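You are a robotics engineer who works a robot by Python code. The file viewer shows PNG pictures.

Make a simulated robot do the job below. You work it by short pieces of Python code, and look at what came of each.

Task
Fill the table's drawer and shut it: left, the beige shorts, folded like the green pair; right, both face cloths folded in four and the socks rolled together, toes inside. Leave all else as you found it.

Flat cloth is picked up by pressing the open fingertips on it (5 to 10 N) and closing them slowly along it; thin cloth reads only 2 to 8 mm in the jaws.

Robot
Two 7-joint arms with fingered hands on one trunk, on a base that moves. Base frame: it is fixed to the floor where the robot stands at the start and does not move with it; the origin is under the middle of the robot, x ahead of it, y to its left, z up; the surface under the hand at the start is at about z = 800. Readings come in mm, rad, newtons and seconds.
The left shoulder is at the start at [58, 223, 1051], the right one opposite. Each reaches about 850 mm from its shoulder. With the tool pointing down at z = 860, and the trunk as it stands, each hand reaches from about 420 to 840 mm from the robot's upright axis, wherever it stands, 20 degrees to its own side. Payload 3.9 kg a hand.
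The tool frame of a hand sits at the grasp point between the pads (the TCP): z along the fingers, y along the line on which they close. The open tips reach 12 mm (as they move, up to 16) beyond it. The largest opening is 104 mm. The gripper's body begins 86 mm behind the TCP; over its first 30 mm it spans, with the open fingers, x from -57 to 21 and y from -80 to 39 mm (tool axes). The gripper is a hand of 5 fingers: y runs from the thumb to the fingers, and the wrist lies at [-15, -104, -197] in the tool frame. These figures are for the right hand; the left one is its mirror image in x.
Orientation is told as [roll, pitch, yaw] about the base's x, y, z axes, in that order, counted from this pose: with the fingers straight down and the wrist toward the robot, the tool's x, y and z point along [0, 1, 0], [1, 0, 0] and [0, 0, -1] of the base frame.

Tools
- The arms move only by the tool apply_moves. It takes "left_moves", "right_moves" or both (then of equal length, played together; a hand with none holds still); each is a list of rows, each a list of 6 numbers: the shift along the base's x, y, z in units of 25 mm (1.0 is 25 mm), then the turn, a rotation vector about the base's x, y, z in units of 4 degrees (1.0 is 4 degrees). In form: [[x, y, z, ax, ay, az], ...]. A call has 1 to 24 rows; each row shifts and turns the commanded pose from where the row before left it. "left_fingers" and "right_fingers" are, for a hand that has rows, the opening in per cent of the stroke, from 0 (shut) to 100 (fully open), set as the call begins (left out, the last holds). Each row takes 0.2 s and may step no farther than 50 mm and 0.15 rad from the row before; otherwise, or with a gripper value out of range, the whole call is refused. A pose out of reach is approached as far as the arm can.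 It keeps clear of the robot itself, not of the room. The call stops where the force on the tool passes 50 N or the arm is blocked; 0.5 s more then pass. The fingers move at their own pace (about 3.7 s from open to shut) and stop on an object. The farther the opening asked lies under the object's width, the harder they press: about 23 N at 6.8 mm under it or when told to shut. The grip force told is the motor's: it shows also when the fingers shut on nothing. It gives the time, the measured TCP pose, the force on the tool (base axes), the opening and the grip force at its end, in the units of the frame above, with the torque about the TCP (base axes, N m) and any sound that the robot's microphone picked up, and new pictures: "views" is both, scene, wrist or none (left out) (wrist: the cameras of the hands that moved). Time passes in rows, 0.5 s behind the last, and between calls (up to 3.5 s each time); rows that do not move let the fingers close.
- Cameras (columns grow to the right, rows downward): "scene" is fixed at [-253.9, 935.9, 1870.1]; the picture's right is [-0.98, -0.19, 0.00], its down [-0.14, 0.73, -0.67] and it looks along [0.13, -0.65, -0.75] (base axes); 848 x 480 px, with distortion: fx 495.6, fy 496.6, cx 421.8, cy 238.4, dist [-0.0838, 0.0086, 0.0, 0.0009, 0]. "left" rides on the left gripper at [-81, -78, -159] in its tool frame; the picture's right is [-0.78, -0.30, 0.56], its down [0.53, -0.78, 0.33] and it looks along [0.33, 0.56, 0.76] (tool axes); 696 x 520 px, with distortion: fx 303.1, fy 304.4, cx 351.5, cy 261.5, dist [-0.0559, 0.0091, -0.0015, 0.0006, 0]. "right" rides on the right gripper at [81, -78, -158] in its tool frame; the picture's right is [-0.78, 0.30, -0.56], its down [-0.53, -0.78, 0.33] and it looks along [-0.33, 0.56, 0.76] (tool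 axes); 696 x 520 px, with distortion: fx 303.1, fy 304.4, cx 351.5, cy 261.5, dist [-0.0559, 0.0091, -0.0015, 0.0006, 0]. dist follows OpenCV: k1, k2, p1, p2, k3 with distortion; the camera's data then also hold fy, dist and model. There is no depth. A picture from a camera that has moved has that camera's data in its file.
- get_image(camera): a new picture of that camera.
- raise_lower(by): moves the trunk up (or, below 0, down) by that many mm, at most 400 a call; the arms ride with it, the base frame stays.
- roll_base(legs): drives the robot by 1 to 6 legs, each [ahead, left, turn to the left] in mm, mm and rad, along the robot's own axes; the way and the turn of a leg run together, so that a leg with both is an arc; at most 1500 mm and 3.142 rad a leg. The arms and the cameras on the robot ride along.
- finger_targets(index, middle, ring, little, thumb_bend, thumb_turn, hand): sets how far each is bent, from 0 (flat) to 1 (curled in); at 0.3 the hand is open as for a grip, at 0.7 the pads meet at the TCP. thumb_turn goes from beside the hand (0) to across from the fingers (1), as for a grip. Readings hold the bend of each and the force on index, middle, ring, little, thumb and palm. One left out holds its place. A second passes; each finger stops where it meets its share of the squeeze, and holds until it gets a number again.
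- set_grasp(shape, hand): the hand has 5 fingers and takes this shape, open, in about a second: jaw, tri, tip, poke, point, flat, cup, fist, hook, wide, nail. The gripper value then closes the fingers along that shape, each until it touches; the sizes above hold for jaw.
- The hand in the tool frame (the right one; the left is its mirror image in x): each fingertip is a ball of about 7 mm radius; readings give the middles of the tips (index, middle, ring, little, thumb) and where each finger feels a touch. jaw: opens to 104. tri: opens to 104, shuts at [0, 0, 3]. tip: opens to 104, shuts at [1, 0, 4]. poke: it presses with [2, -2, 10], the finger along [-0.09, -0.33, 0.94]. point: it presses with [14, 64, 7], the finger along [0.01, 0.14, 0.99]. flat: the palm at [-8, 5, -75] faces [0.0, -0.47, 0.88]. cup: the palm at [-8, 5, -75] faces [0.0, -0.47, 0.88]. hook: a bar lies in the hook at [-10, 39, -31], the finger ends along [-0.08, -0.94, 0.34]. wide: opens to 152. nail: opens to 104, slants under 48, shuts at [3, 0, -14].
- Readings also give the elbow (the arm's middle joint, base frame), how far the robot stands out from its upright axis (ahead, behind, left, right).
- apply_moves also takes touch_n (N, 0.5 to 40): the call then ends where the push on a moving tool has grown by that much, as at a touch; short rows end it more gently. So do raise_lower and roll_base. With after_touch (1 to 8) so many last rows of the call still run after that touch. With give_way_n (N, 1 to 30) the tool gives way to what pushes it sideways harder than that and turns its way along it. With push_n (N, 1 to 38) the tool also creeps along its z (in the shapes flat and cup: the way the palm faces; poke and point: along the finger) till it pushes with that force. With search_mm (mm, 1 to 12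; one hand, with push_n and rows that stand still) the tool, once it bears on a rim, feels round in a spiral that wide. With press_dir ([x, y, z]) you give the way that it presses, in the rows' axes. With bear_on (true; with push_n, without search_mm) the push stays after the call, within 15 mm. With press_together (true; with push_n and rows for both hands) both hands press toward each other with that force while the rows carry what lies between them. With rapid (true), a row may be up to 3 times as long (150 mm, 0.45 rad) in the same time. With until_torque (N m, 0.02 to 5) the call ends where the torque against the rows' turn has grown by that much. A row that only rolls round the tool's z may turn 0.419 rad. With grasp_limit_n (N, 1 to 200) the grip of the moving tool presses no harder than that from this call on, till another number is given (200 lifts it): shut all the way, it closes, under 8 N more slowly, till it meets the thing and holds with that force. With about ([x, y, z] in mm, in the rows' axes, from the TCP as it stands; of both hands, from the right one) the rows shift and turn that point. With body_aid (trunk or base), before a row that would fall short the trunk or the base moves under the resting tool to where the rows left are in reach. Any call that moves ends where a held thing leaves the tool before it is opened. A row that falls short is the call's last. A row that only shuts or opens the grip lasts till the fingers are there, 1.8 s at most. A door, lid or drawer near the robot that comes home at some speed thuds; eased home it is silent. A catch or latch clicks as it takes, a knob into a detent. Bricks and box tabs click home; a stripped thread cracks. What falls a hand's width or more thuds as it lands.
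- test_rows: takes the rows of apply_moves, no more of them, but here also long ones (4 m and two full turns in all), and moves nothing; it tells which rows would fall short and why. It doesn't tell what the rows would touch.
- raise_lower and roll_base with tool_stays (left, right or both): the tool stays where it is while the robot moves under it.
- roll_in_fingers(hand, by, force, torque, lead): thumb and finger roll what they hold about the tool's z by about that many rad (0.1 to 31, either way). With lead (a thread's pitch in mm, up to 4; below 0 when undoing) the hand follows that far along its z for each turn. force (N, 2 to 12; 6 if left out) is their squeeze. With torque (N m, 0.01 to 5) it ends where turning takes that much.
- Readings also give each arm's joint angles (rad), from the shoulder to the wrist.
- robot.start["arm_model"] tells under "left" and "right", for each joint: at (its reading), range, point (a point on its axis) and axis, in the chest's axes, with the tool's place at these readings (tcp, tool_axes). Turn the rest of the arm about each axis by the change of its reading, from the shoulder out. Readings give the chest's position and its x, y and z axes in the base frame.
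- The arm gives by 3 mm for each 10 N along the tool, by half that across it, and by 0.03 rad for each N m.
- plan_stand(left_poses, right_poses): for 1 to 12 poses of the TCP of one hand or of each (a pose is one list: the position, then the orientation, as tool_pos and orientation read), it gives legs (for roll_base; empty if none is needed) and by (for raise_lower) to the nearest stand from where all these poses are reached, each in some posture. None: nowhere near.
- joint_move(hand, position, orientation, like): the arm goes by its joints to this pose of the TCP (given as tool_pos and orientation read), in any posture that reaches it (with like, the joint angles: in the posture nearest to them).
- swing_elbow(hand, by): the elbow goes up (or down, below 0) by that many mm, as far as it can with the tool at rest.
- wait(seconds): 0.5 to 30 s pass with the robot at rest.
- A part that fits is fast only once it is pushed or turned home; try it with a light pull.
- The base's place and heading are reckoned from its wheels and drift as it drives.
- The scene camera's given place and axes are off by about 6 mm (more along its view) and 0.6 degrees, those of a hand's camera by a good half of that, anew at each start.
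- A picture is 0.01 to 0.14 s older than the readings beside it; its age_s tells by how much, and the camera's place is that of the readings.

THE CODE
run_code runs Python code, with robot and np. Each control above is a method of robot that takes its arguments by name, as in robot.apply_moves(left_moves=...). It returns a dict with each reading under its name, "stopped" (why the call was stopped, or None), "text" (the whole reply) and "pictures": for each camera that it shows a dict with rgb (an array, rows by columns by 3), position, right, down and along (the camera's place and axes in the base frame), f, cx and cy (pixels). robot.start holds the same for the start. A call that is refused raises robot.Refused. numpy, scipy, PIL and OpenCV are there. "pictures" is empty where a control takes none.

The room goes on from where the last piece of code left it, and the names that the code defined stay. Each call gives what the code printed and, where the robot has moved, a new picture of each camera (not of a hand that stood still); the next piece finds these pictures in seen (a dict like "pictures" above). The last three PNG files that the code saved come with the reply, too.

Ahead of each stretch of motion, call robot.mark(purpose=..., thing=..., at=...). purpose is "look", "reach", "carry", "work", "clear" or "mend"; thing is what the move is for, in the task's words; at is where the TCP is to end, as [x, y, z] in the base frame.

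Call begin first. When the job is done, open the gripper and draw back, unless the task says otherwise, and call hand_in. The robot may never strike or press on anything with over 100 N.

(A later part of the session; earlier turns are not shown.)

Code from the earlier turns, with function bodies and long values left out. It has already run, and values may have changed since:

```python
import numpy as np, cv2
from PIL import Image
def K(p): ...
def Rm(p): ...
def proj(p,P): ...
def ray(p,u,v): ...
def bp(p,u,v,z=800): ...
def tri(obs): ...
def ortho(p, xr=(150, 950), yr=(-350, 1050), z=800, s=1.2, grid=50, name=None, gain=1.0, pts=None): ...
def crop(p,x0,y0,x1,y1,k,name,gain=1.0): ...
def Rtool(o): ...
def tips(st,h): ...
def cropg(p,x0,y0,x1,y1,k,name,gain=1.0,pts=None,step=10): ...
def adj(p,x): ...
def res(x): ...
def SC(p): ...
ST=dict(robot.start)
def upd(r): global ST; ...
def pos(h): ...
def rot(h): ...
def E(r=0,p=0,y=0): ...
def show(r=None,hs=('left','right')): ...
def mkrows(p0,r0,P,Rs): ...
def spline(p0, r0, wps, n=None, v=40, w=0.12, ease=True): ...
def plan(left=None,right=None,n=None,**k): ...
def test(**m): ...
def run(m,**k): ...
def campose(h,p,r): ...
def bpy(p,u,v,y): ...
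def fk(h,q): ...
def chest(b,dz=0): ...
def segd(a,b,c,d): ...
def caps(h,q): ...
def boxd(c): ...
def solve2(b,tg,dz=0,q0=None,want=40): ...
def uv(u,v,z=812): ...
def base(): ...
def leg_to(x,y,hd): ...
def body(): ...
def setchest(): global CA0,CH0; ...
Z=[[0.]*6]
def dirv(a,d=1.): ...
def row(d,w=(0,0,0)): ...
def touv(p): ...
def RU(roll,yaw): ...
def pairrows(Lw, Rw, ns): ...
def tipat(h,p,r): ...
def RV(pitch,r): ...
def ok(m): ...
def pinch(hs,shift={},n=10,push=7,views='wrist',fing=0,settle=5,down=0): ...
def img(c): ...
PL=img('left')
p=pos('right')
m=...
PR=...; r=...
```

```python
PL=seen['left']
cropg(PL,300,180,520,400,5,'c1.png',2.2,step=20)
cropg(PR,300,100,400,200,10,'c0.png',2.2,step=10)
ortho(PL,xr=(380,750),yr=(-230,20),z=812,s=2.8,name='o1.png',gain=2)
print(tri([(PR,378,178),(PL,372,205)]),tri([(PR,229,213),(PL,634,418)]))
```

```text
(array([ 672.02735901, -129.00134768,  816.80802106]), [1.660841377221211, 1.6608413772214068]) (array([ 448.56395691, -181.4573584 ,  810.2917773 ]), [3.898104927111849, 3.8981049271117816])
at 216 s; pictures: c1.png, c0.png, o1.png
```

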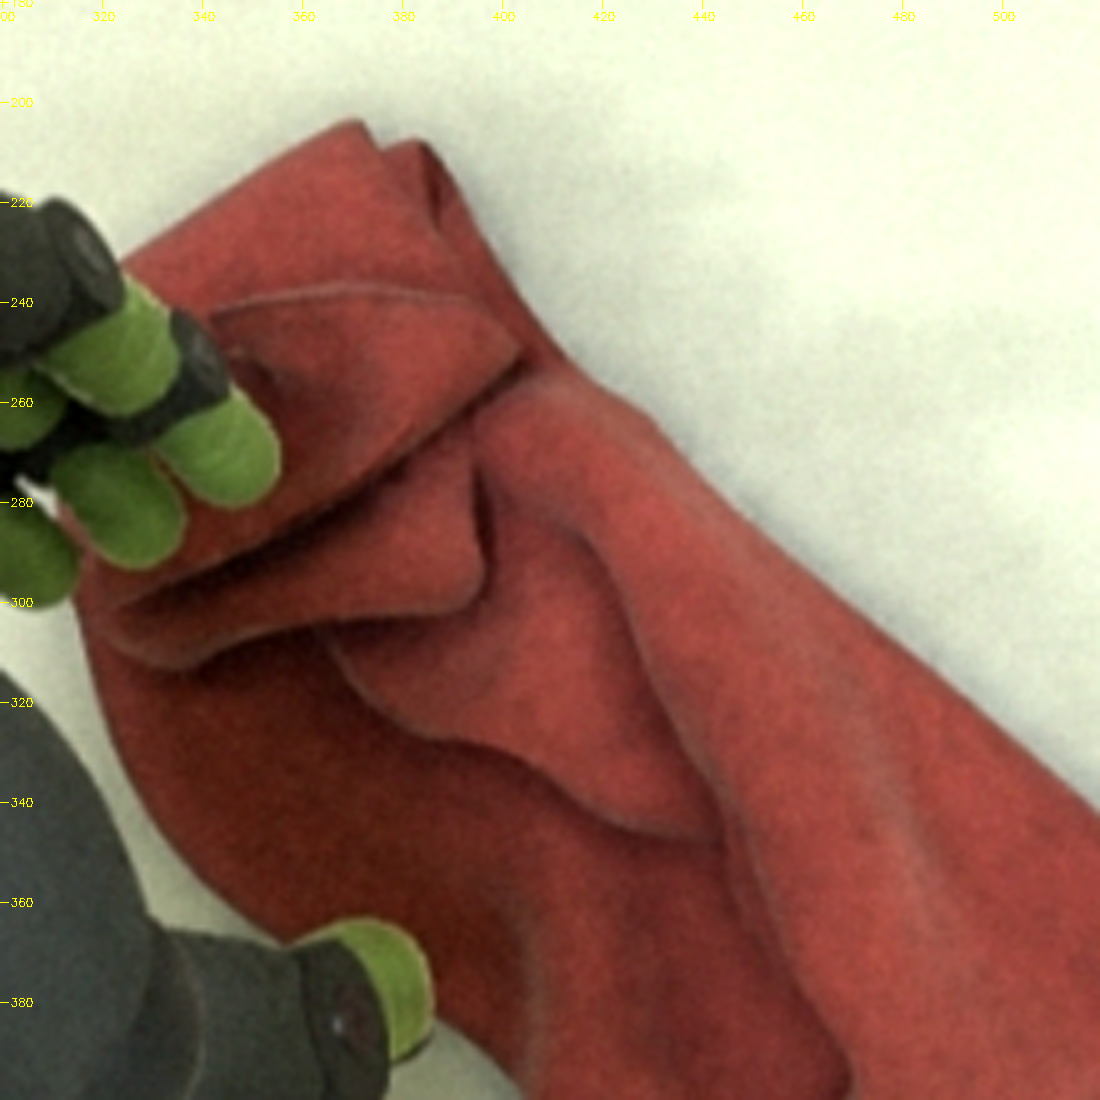

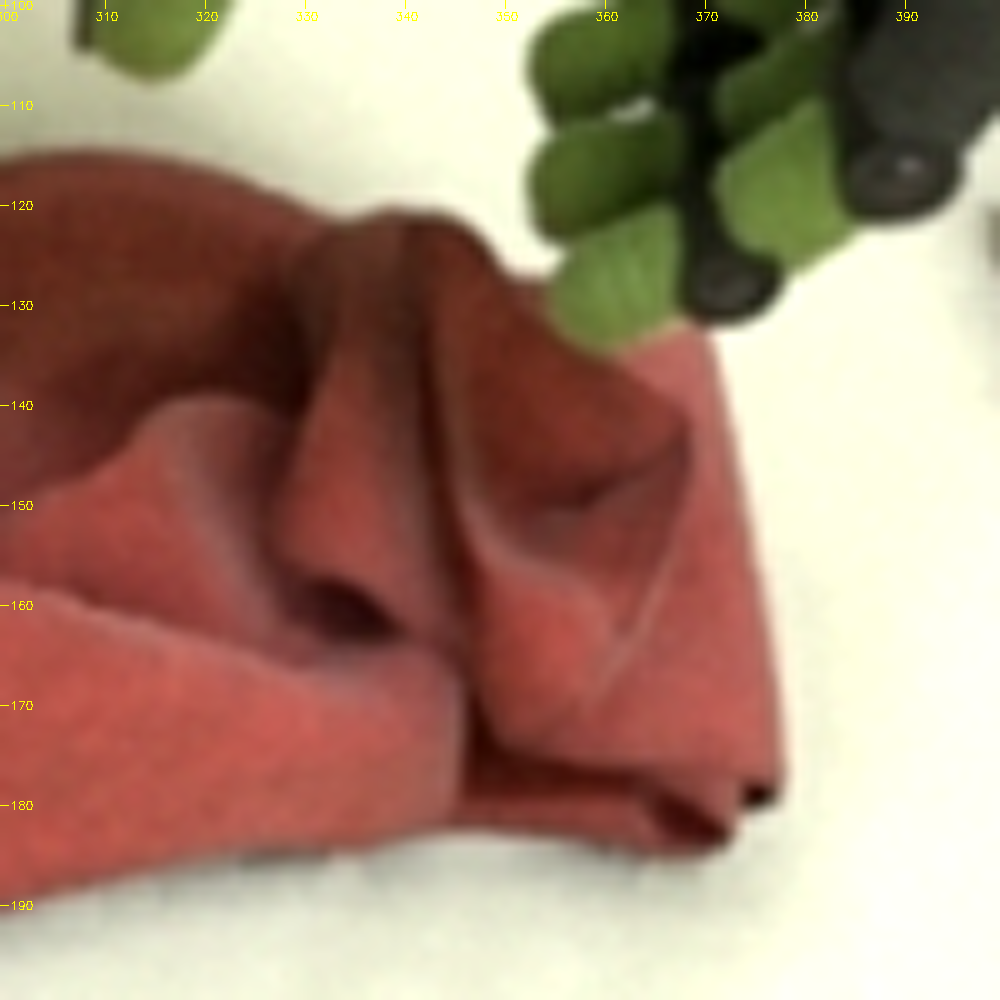

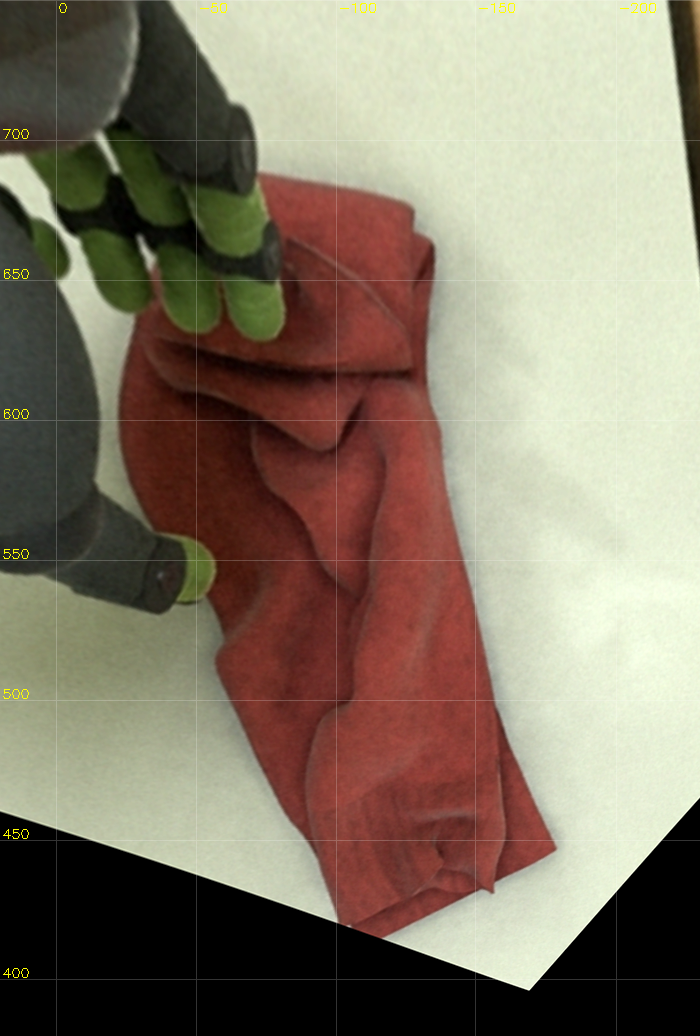

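```python
robot.mark(purpose="work",thing="the socks",at=[668,-97,819])
m=pairrows([((655,-95,875),E(0,14,-10)),((669,-98,850),E(0,16,-11)),((669,-98,820),E(0,16,-11))],None,[4,2,3])
r=run(m,left_fingers=44,touch_n=4,views='wrist');show(r,['left']);print(tips(ST,'left').round())
PR=img('right');crop(PR,260,80,440,230,5,'c0.png',1.9)
```

```text
left pos [668.7, -98.3, 820.2] ori [ -0.1  15.9 -10.7] F [-0.1, 0.1, 1.2] w 45.8 g 0.0 ff [0.8, 0.1, 0.0, 0.1, 0.0, 0.0] elb [555.0, 216.0, 1103.0]
[[ 694. -110.  808.]
 [ 698.  -93.  808.]
 [ 702.  -77.  812.]
 [ 710.  -62.  823.]
 [ 639.  -92.  826.]]
at 222 s; pictures: scene, left, c0.png
```

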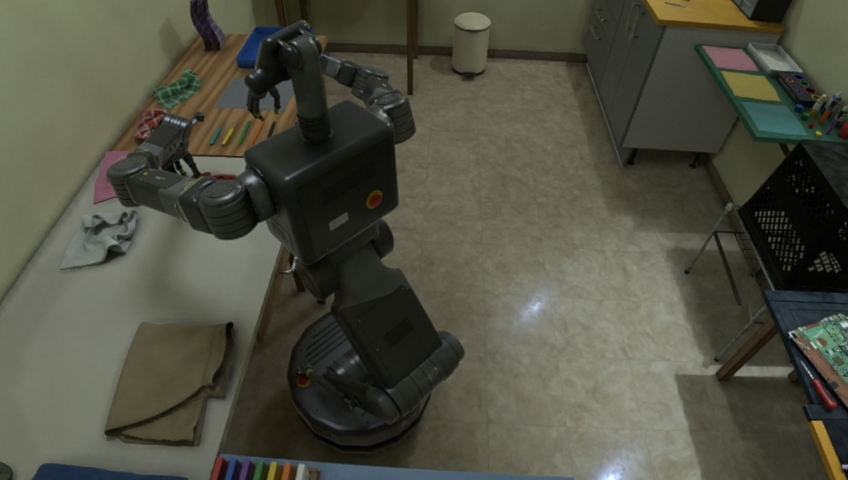

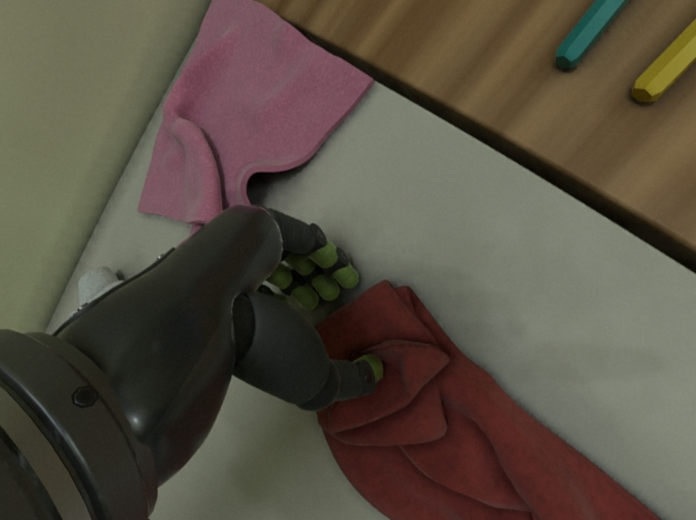

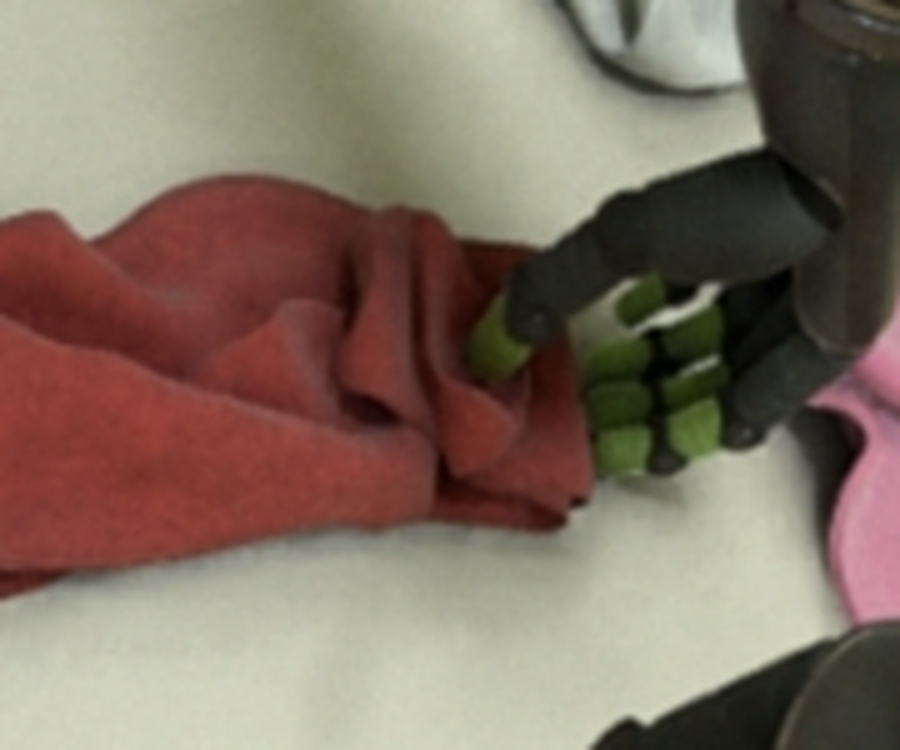

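```python
r=upd(robot.apply_moves(left_moves=Z+[row(dirv(169,2.2)+[0,0,-0.3])]*8+Z*2,left_fingers=0,views='wrist'));show(r,['left'])
crop(r['pictures']['left'],250,200,560,520,2.5,'c1.png',2)
PR=img('right');crop(PR,260,80,440,230,5,'c0.png',1.9)
```

```text
left pos [651.9, -95.8, 819.3] ori [ -0.1  15.9 -10.8] F [0.5, -0.4, 3.1] w 0.0 g 23.0 ff [0.0, 0.0, 0.0, 0.1, 0.1, 0.0] elb [557.0, 221.0, 1106.0]
at 225 s; pictures: scene, left, c1.png, c0.png
```

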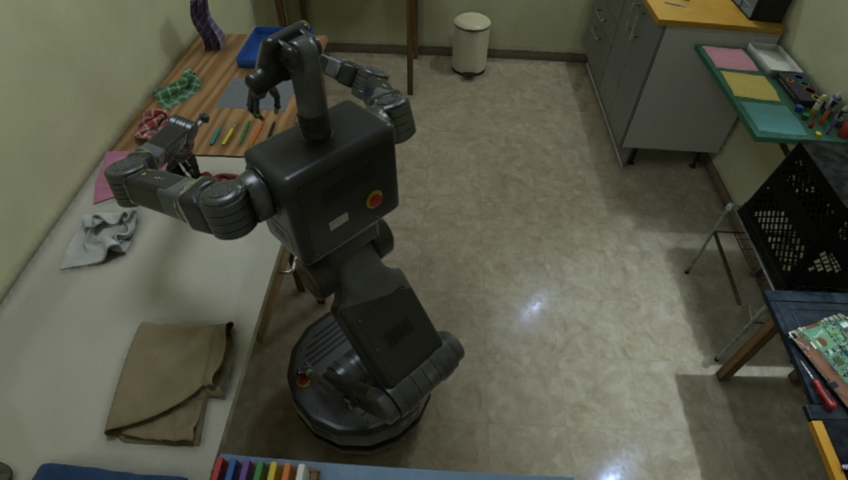

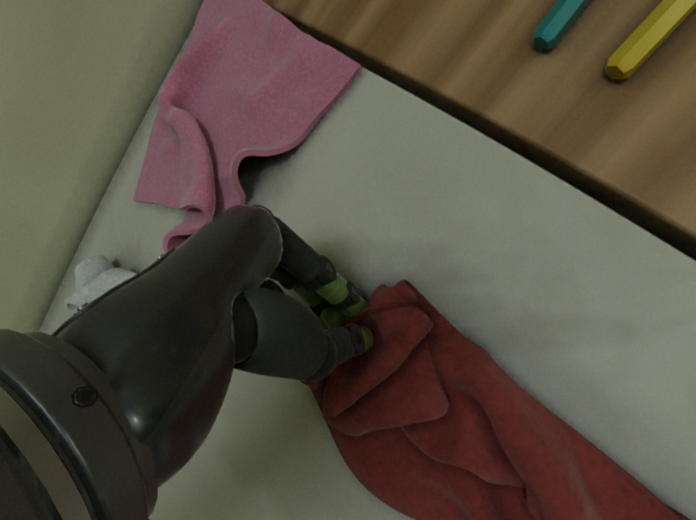

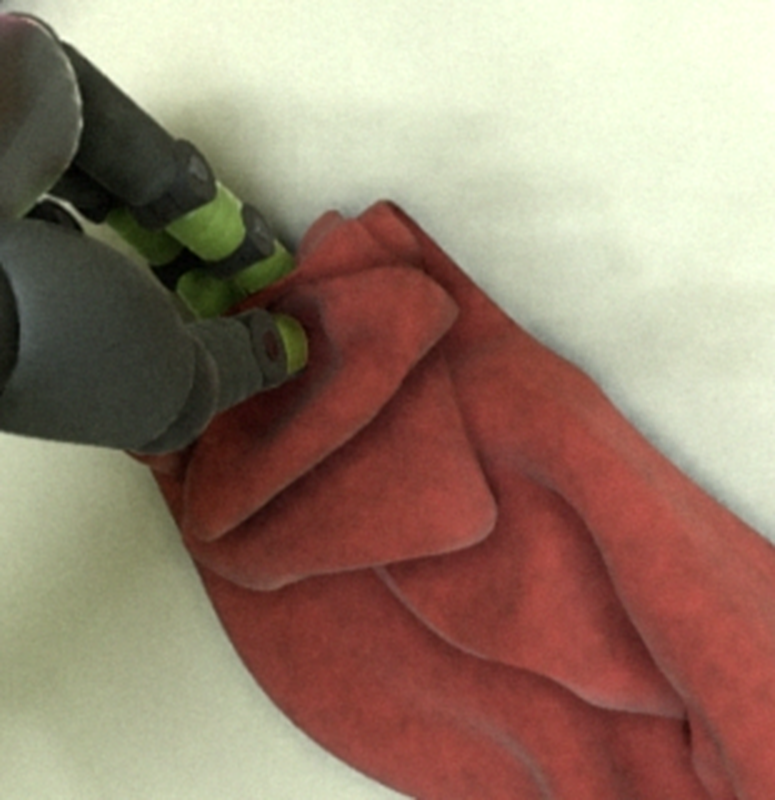

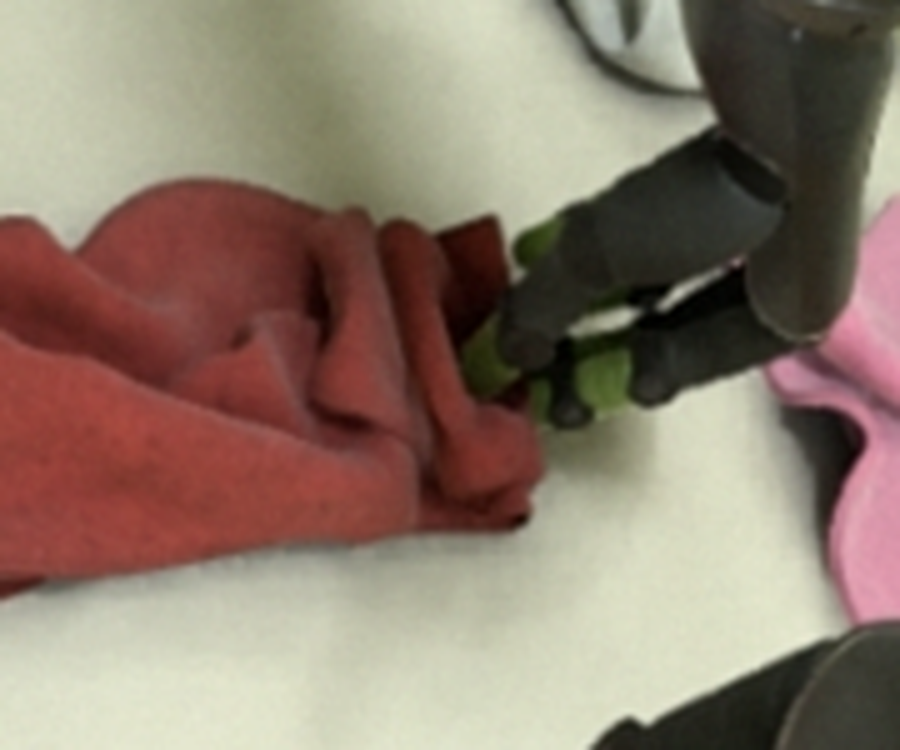

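```python
m=pairrows([((648,-95,845),E(0,5,-8)),((625,-93,872),E(0,-20,-3))],None,[3,4])
r=run(m,views='wrist');show(r,['left'])
PR=img('right');crop(PR,220,60,440,230,5,'c0.png',1.9)
```

```text
left pos [625.1, -91.8, 869.7] ori [  0.1 -19.8  -3.1] F [-0.1, -0.2, 0.0] w 0.0 g 23.2 ff [0.0, 0.1, 0.0, 0.0, 0.0, 0.0] elb [554.0, 204.0, 1122.0]
at 228 s; pictures: scene, left, c0.png
```

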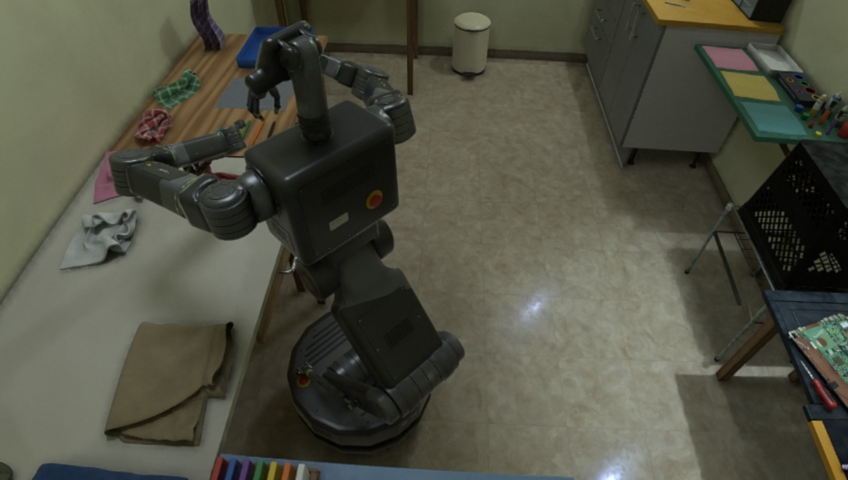

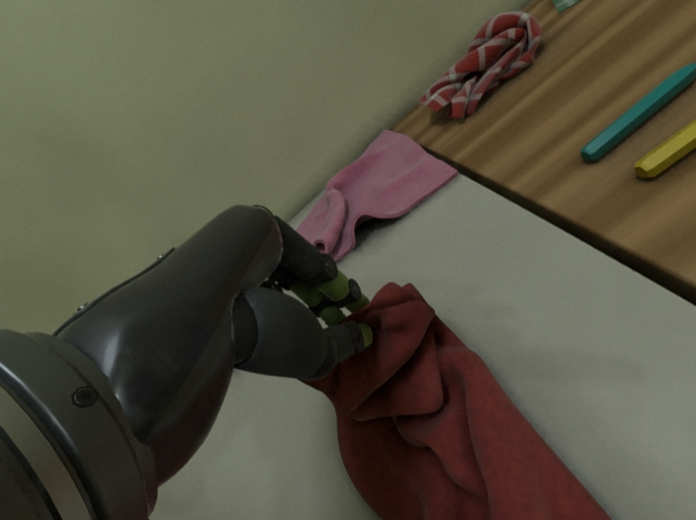

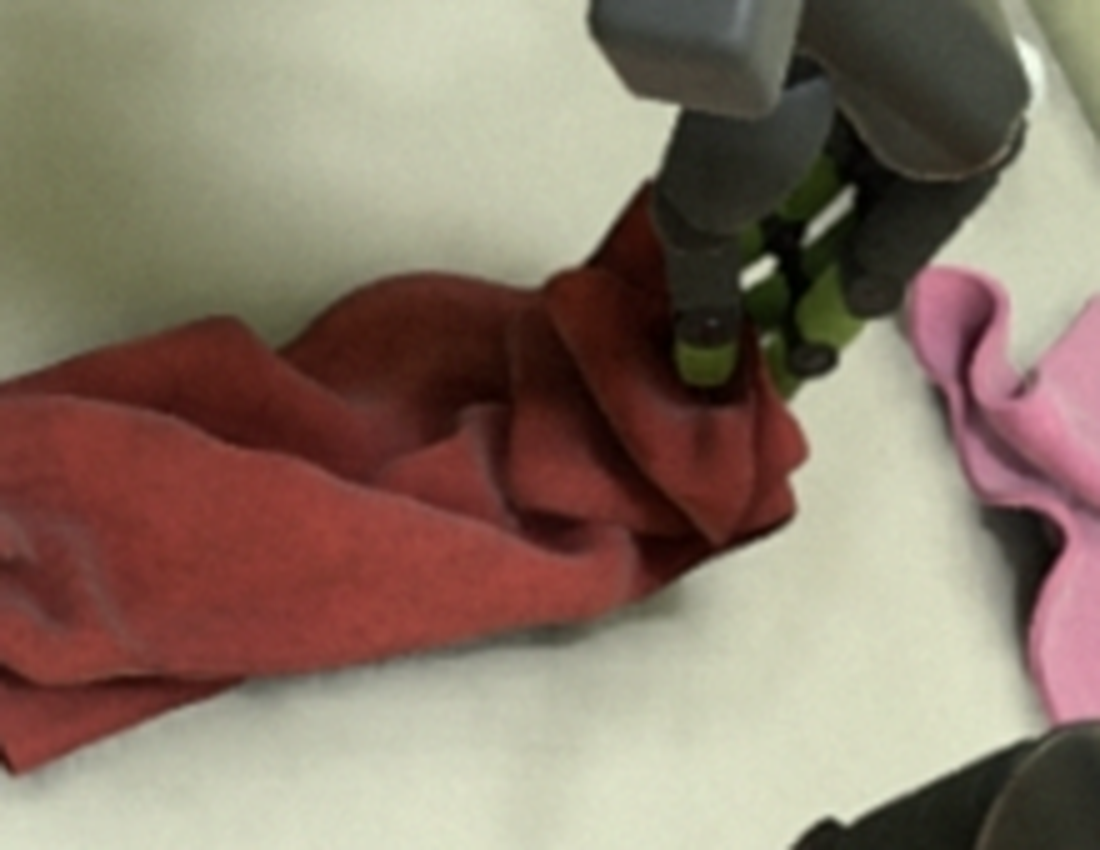

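```python
m=pairrows([((592,-92,866),E(0,-33,2)),((556,-95,848),E(0,-42,8))],None,[3,3])
if ok(m):
    r=run(m,views='wrist',touch_n=6);show(r,['left'])
    PR=img('right');crop(PR,170,60,420,230,4.5,'c0.png',1.9)
```

```text
left pos [555.7, -95.7, 848.2] ori [  0.4 -41.7   7.5] F [-0.2, -0.2, -0.3] w 0.0 g 22.7 ff [0.1, 0.0, 0.0, 0.0, 0.1, 0.0] elb [477.0, 81.0, 1125.0]
at 235 s; pictures: scene, left, c0.png
```

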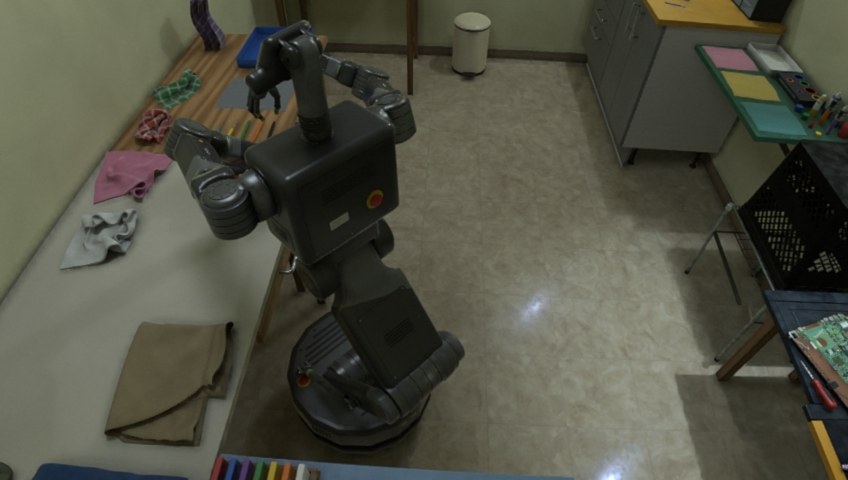

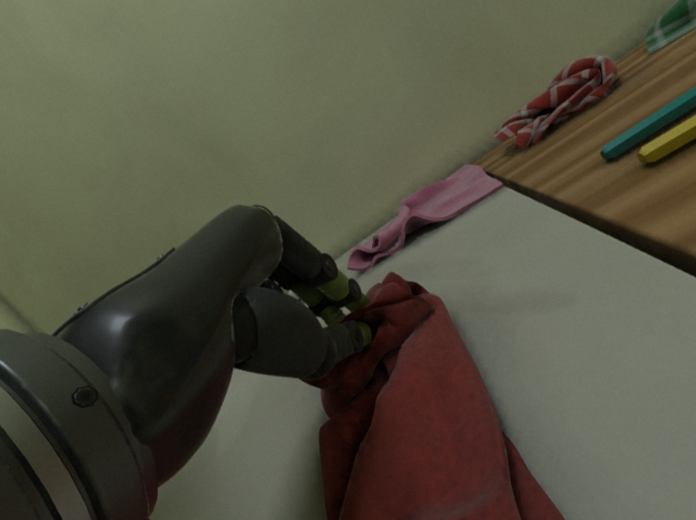

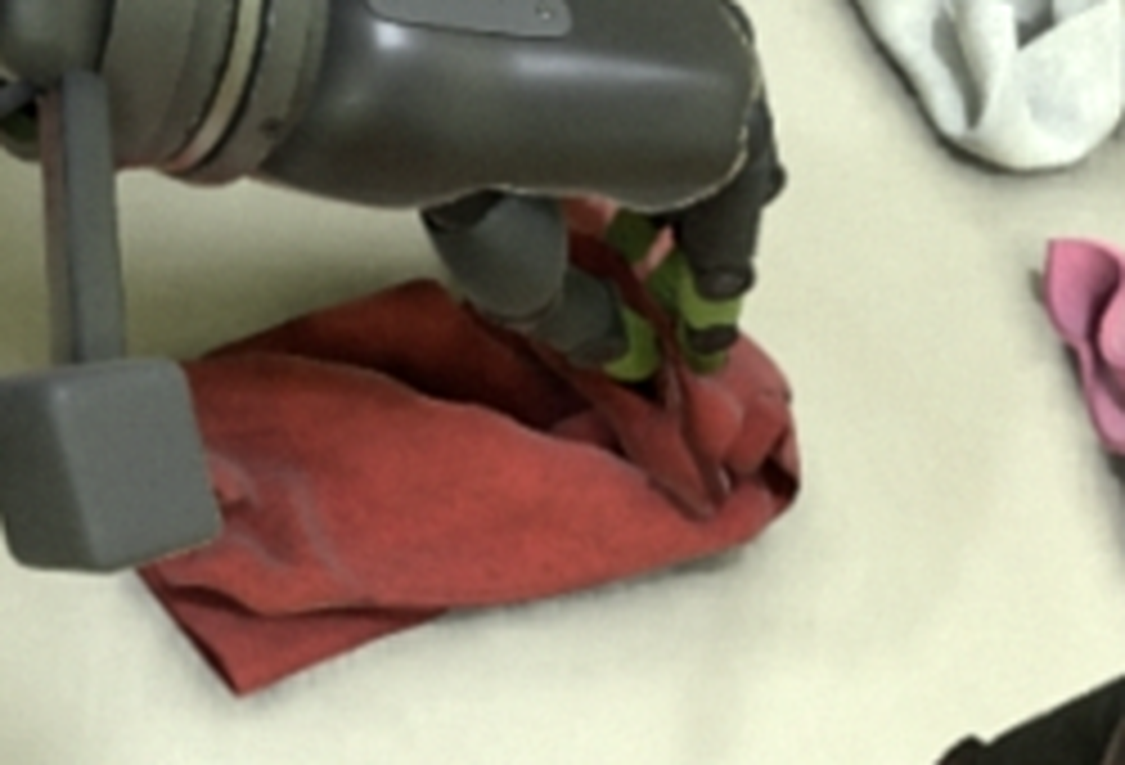

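```python
m=pairrows([((553,-96,851),E(0,-25,8)),((535,-99,852),E(0,0,8)),((492,-106,847),E(0,20,10)),((490,-106,890),E(0,15,10))],None,[4,4,6,2])
if ok(m):
    r=run(m,left_fingers=55,views='wrist');show(r,['left'])
    PR=img('right');crop(PR,150,80,380,240,5,'c0.png',1.9);crop(r['pictures']['left'],280,150,600,450,3,'c1.png',2)
```

```text
left pos [489.7, -105.7, 889.6] ori [ 0.1 15.  10.4] F [-0.3, -0.2, -0.2] w 56.7 g 0.0 ff [0.0, 0.0, 0.0, 0.0, 0.0, 0.0] elb [548.0, 181.0, 1148.0]
at 239 s; pictures: scene, left, c0.png, c1.png
```

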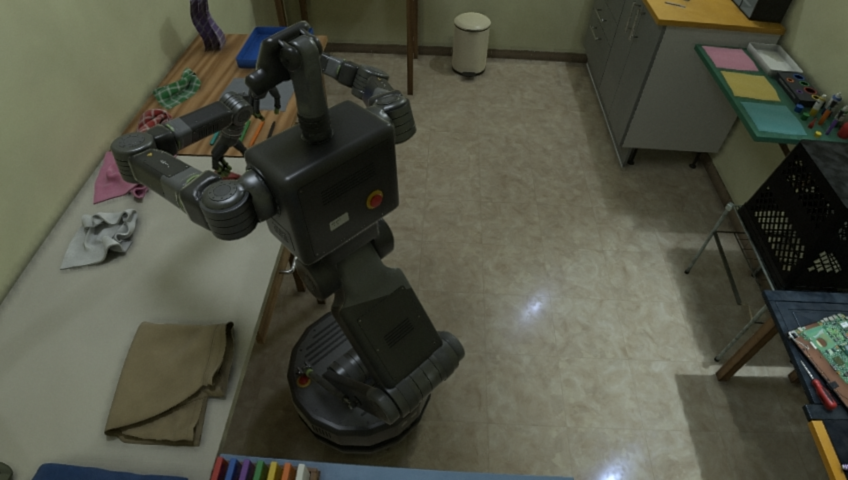

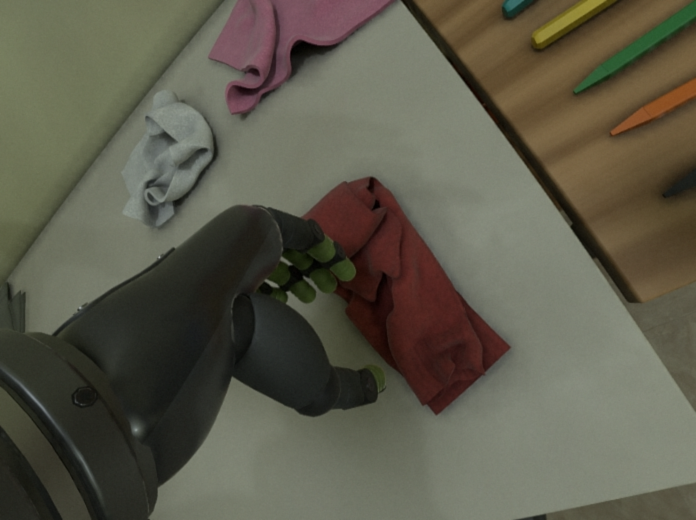

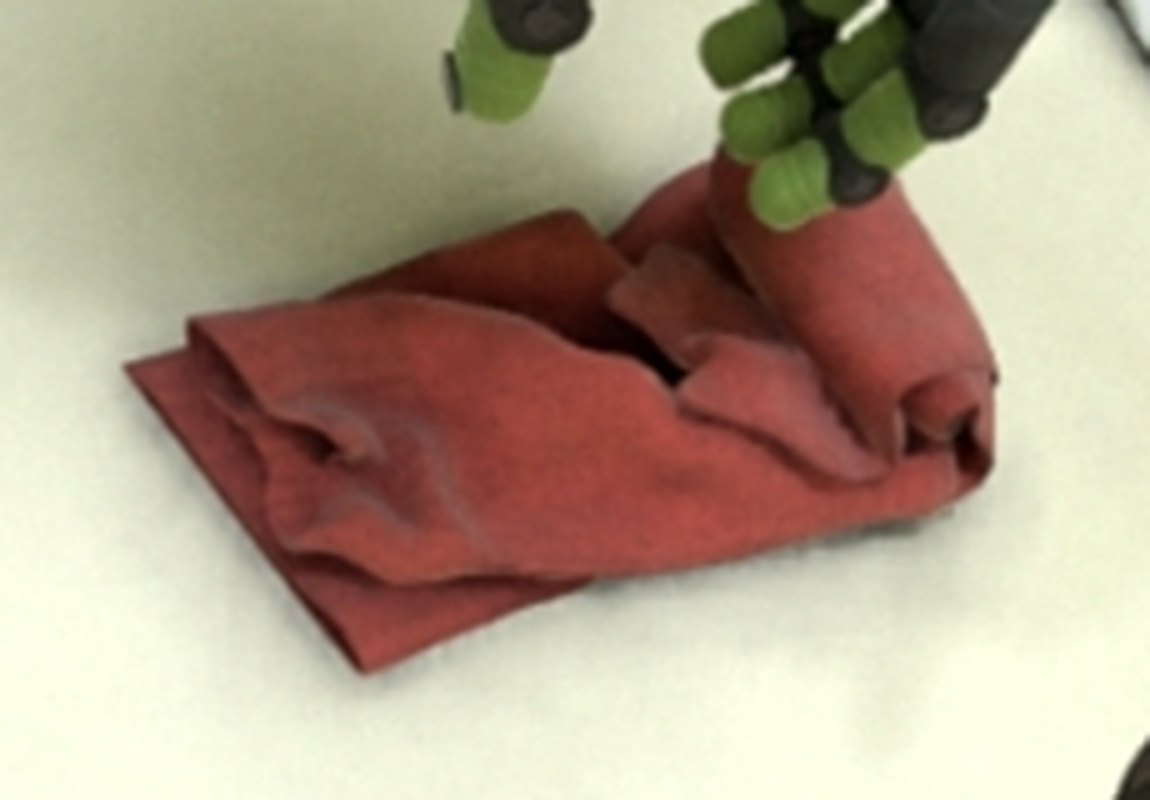

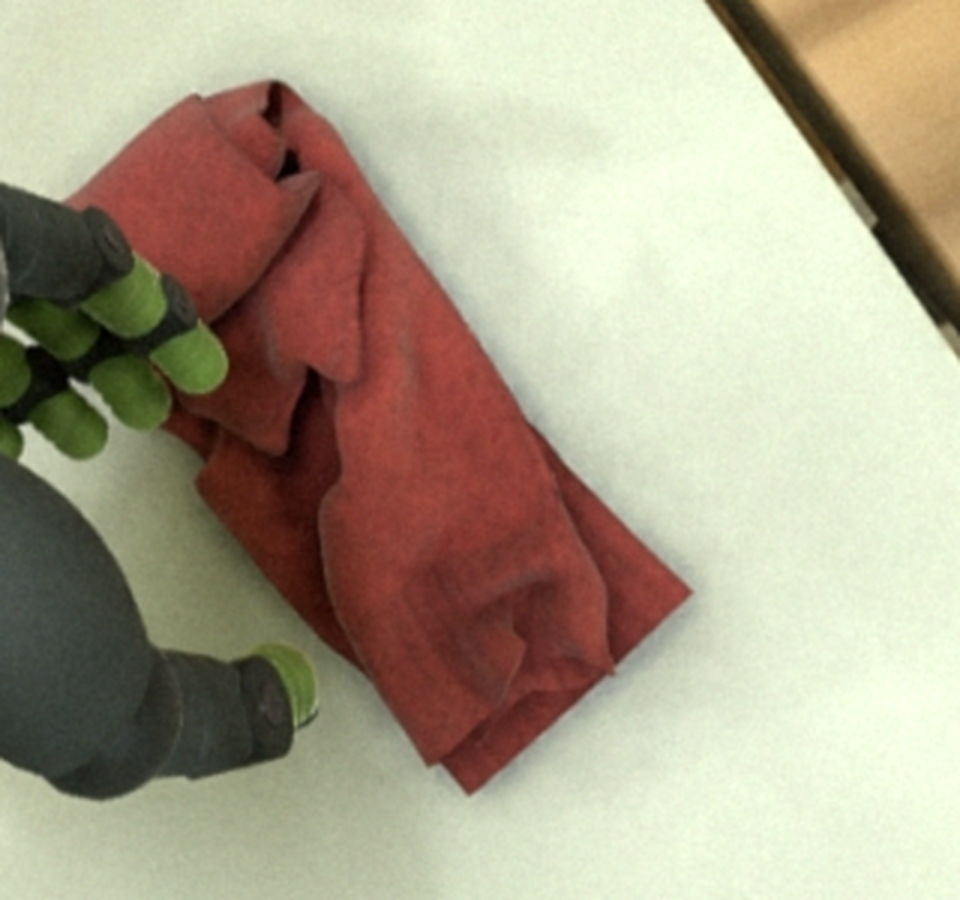

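```python
PL=seen['left']
print('wrap corner',tri([(PR,331,156),(PL,346,182)]),'wrap front corner',tri([(PR,328,172),(PL,385,207)]),'horn R',tri([(PR,286,162),(PL,397,277)]),'horn L',tri([(PR,272,140),(PL,374,301)]),'cuff',tri([(PR,223,215),(PL,510,347)]))
ortho(PL,xr=(380,680),yr=(-220,20),z=825,s=3,name='o1.png',gain=2)
ortho(PR,xr=(380,680),yr=(-220,20),z=825,s=3,name='o2.png',gain=2)
```

```text
wrap corner (array([620.46678459, -94.00969001, 803.59552128]), [9.99150791400463, 9.991507914004531]) wrap front corner (array([ 579.15486365, -132.23328775,  822.41649288]), [1.3033066423061814, 1.303306642306034]) horn R (array([ 518.96776069, -124.72947618,  825.70326093]), [3.826449488701838, 3.8264494887018903]) horn L (array([ 506.02714662, -100.61950342,  830.33331207]), [3.244777459190208, 3.244777459190196]) cuff (array([ 442.46442146, -183.85225963,  809.21411201]), [3.634470894976162, 3.6344708949761])
at 239 s; pictures: o1.png, o2.png
```

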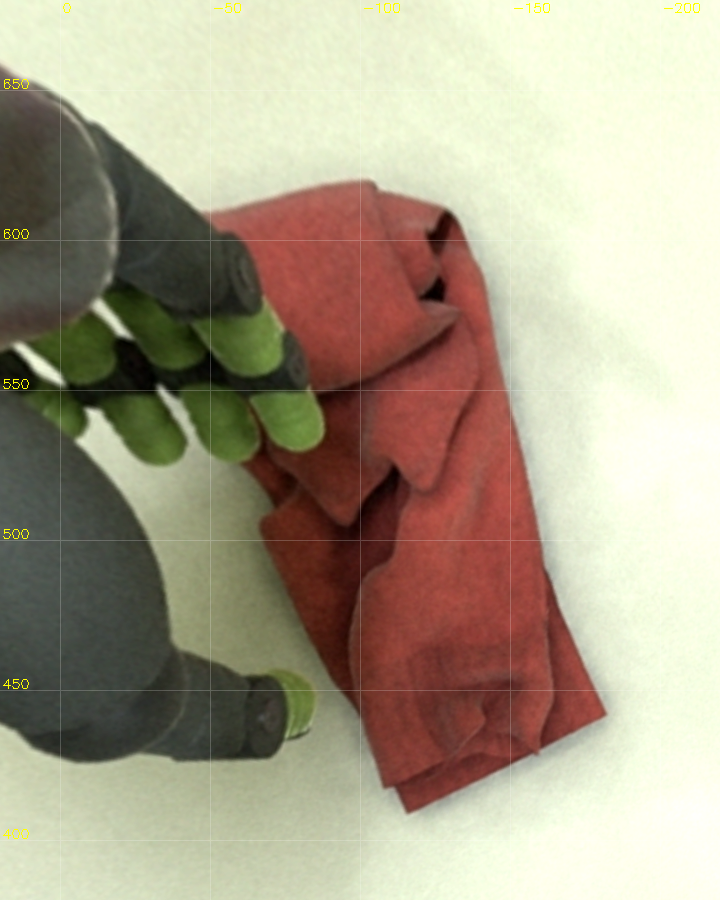

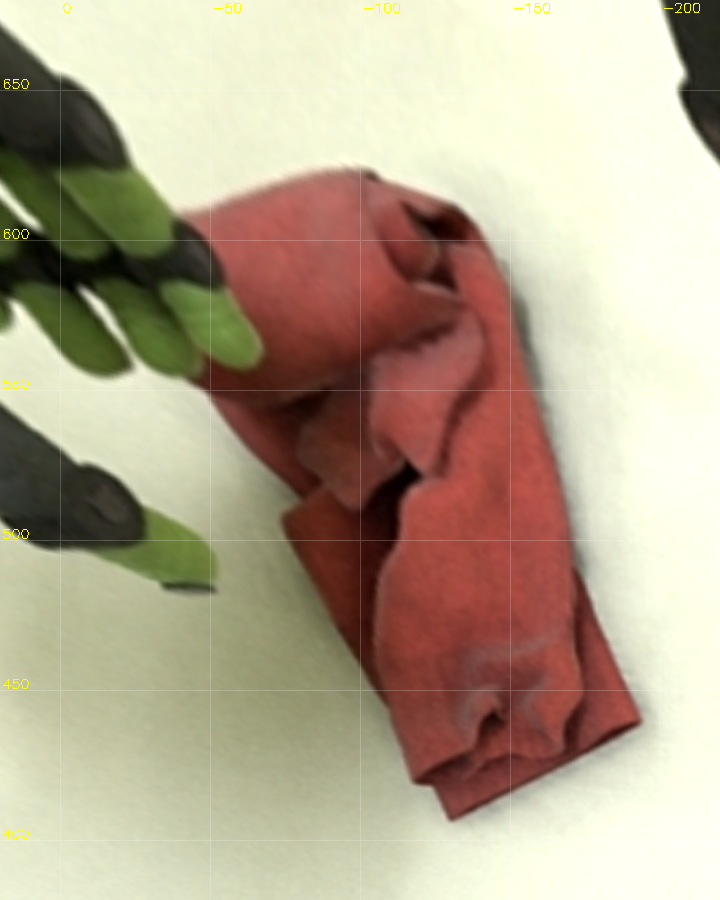

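```python
robot.mark(purpose="work",thing="the socks",at=[588,-92,823])
m=pairrows([((575,-95,885),E(0,18,13)),((590,-92,860),E(0,18,14)),((590,-92,824.5),E(0,18,14))],None,[4,2,3])
r=run(m,left_fingers=70,touch_n=4);show(r,['left']);print(tips(ST,'left').round())
r=upd(robot.apply_moves(left_moves=Z+[row(dirv(194,0.8)+[0,0,-0.7])]*9+Z*1,left_fingers=14,views='wrist'));show(r,['left']);print(tips(ST,'left').round())
PR=img('right');crop(PR,190,60,420,220,5,'c0.png',1.9);crop(r['pictures']['left'],280,200,600,500,2.5,'c1.png',2)
```

```text
left pos [590.0, -91.8, 825.6] ori [ 0.2 17.9 13.8] F [0.4, -0.2, 0.3] w 71.5 g 0.1 ff [0.0, 0.0, 0.0, 0.0, 0.0, 0.0] elb [556.0, 210.0, 1113.0]
[[ 630.  -88.  808.]
 [ 627.  -72.  810.]
 [ 624.  -55.  812.]
 [ 622.  -41.  825.]
 [ 548. -102.  837.]]
left pos [583.3, -93.3, 819.1] ori [ 0.2 18.  13.8] F [0.8, 0.2, 2.0] w 11.2 g 1.0 ff [0.0, 0.1, 0.1, 0.1, 0.1, 0.1] elb [554.0, 208.0, 1109.0]
[[595. -97. 812.]
 [590. -81. 812.]
 [584. -66. 816.]
 [584. -49. 827.]
 [569. -97. 820.]]
at 248 s; pictures: scene, left, c0.png, c1.png
```

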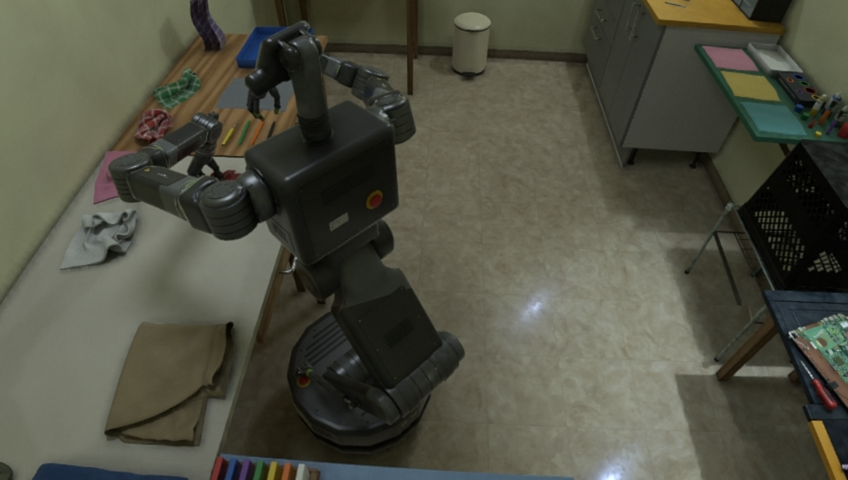

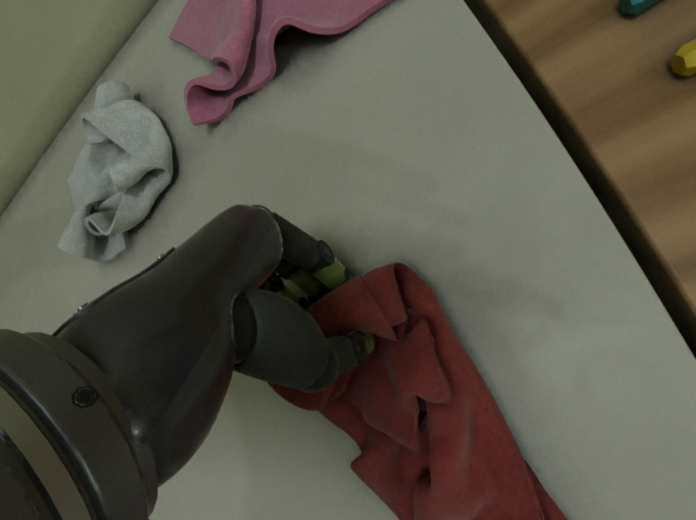

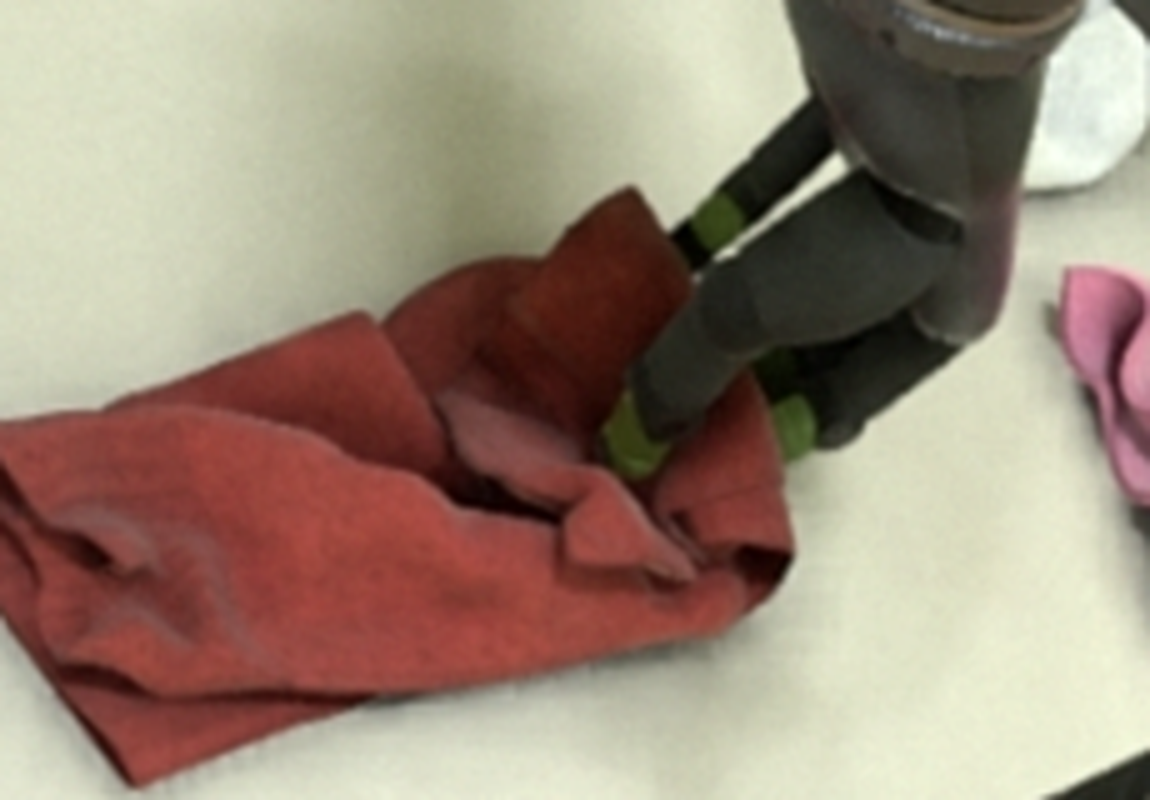

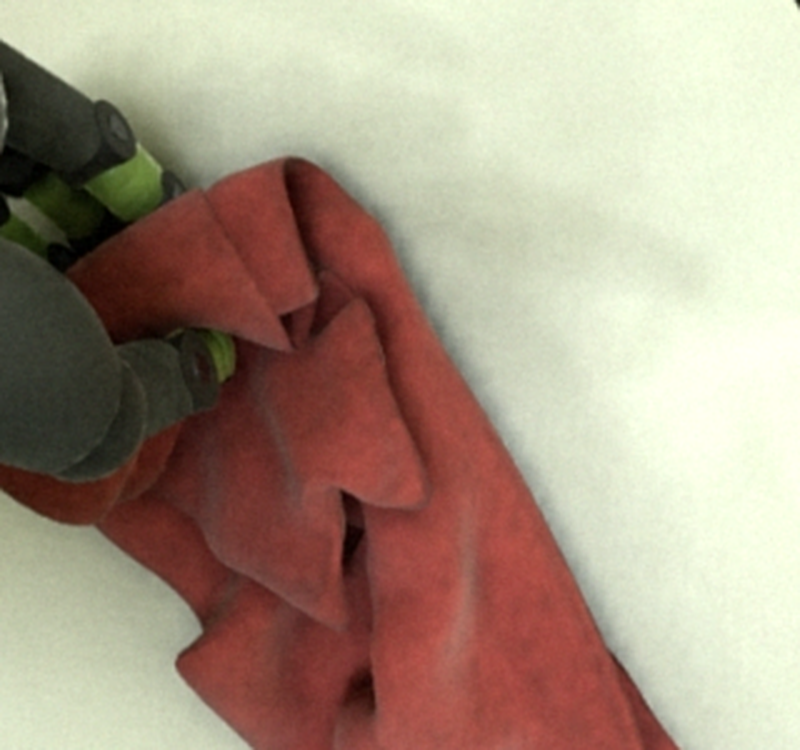

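```python
pr=img('right'); pl=img('left'); ps=img('scene')
from PIL import Image
Image.fromarray(pr['rgb']).save('r.png'); Image.fromarray(pl['rgb']).save('l.png'); Image.fromarray(ps['rgb']).save('s.png')
print(pos('left'),pos('right'))
```

```text
[583.3 -93.3 819.1] [ 469.1 -320.1  935.5]
at 248 s; pictures: r.png, l.png, s.png
```

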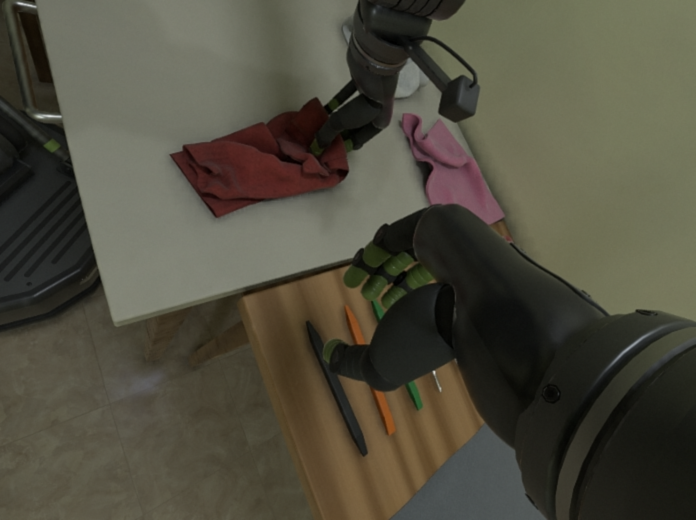

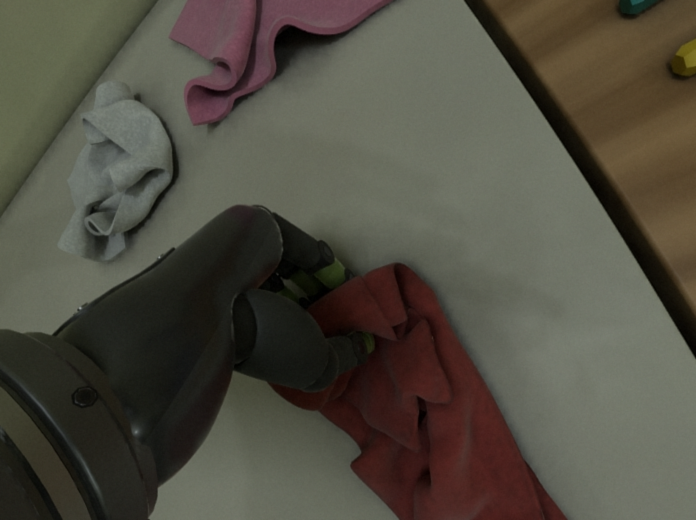

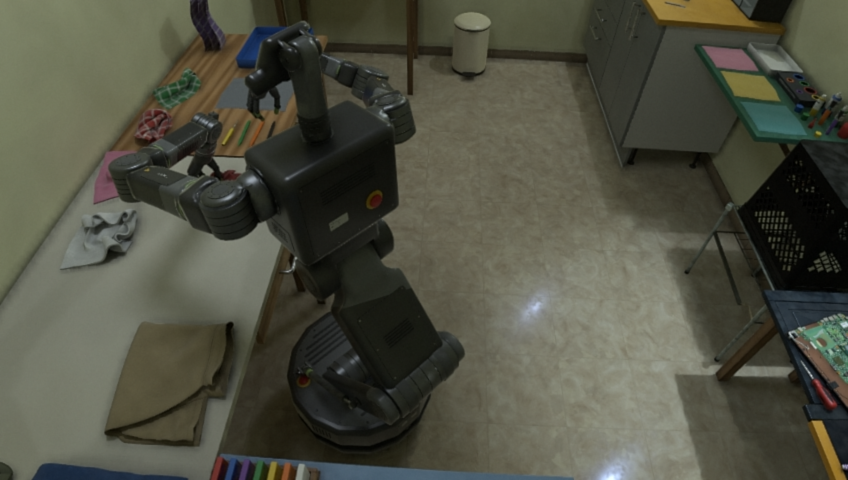

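```python
crop(pr,150,70,390,250,4,'a.png',1.8); crop(pl,250,230,590,520,3,'b.png',1.8)
ortho(pr,(380,680),(-230,20),z=810,s=3,name='c.png',gain=1.8,pts=tips(ST,'left'))
print(tips(ST,'left').round()); show()
```

```text
[[595. -97. 812.]
 [590. -81. 812.]
 [584. -66. 816.]
 [584. -49. 827.]
 [569. -97. 820.]]
left pos [583.3, -93.3, 819.1] ori [ 0.2 18.  13.8] F [0.8, 0.2, 2.0] w 11.2 g 1.0 ff [0.0, 0.1, 0.1, 0.1, 0.1, 0.1] elb [554.0, 208.0, 1109.0]
right pos [469.1, -320.1, 935.5] ori [-0.1 -0.1 49.8] F [0.3, 0.1, -0.4] w 37.8 g 0.1 ff [0.0, 0.0, 0.1, 0.0, 0.0, 0.0] elb [122.0, -337.0, 1074.0]
at 248 s; pictures: a.png, b.png, c.png
```

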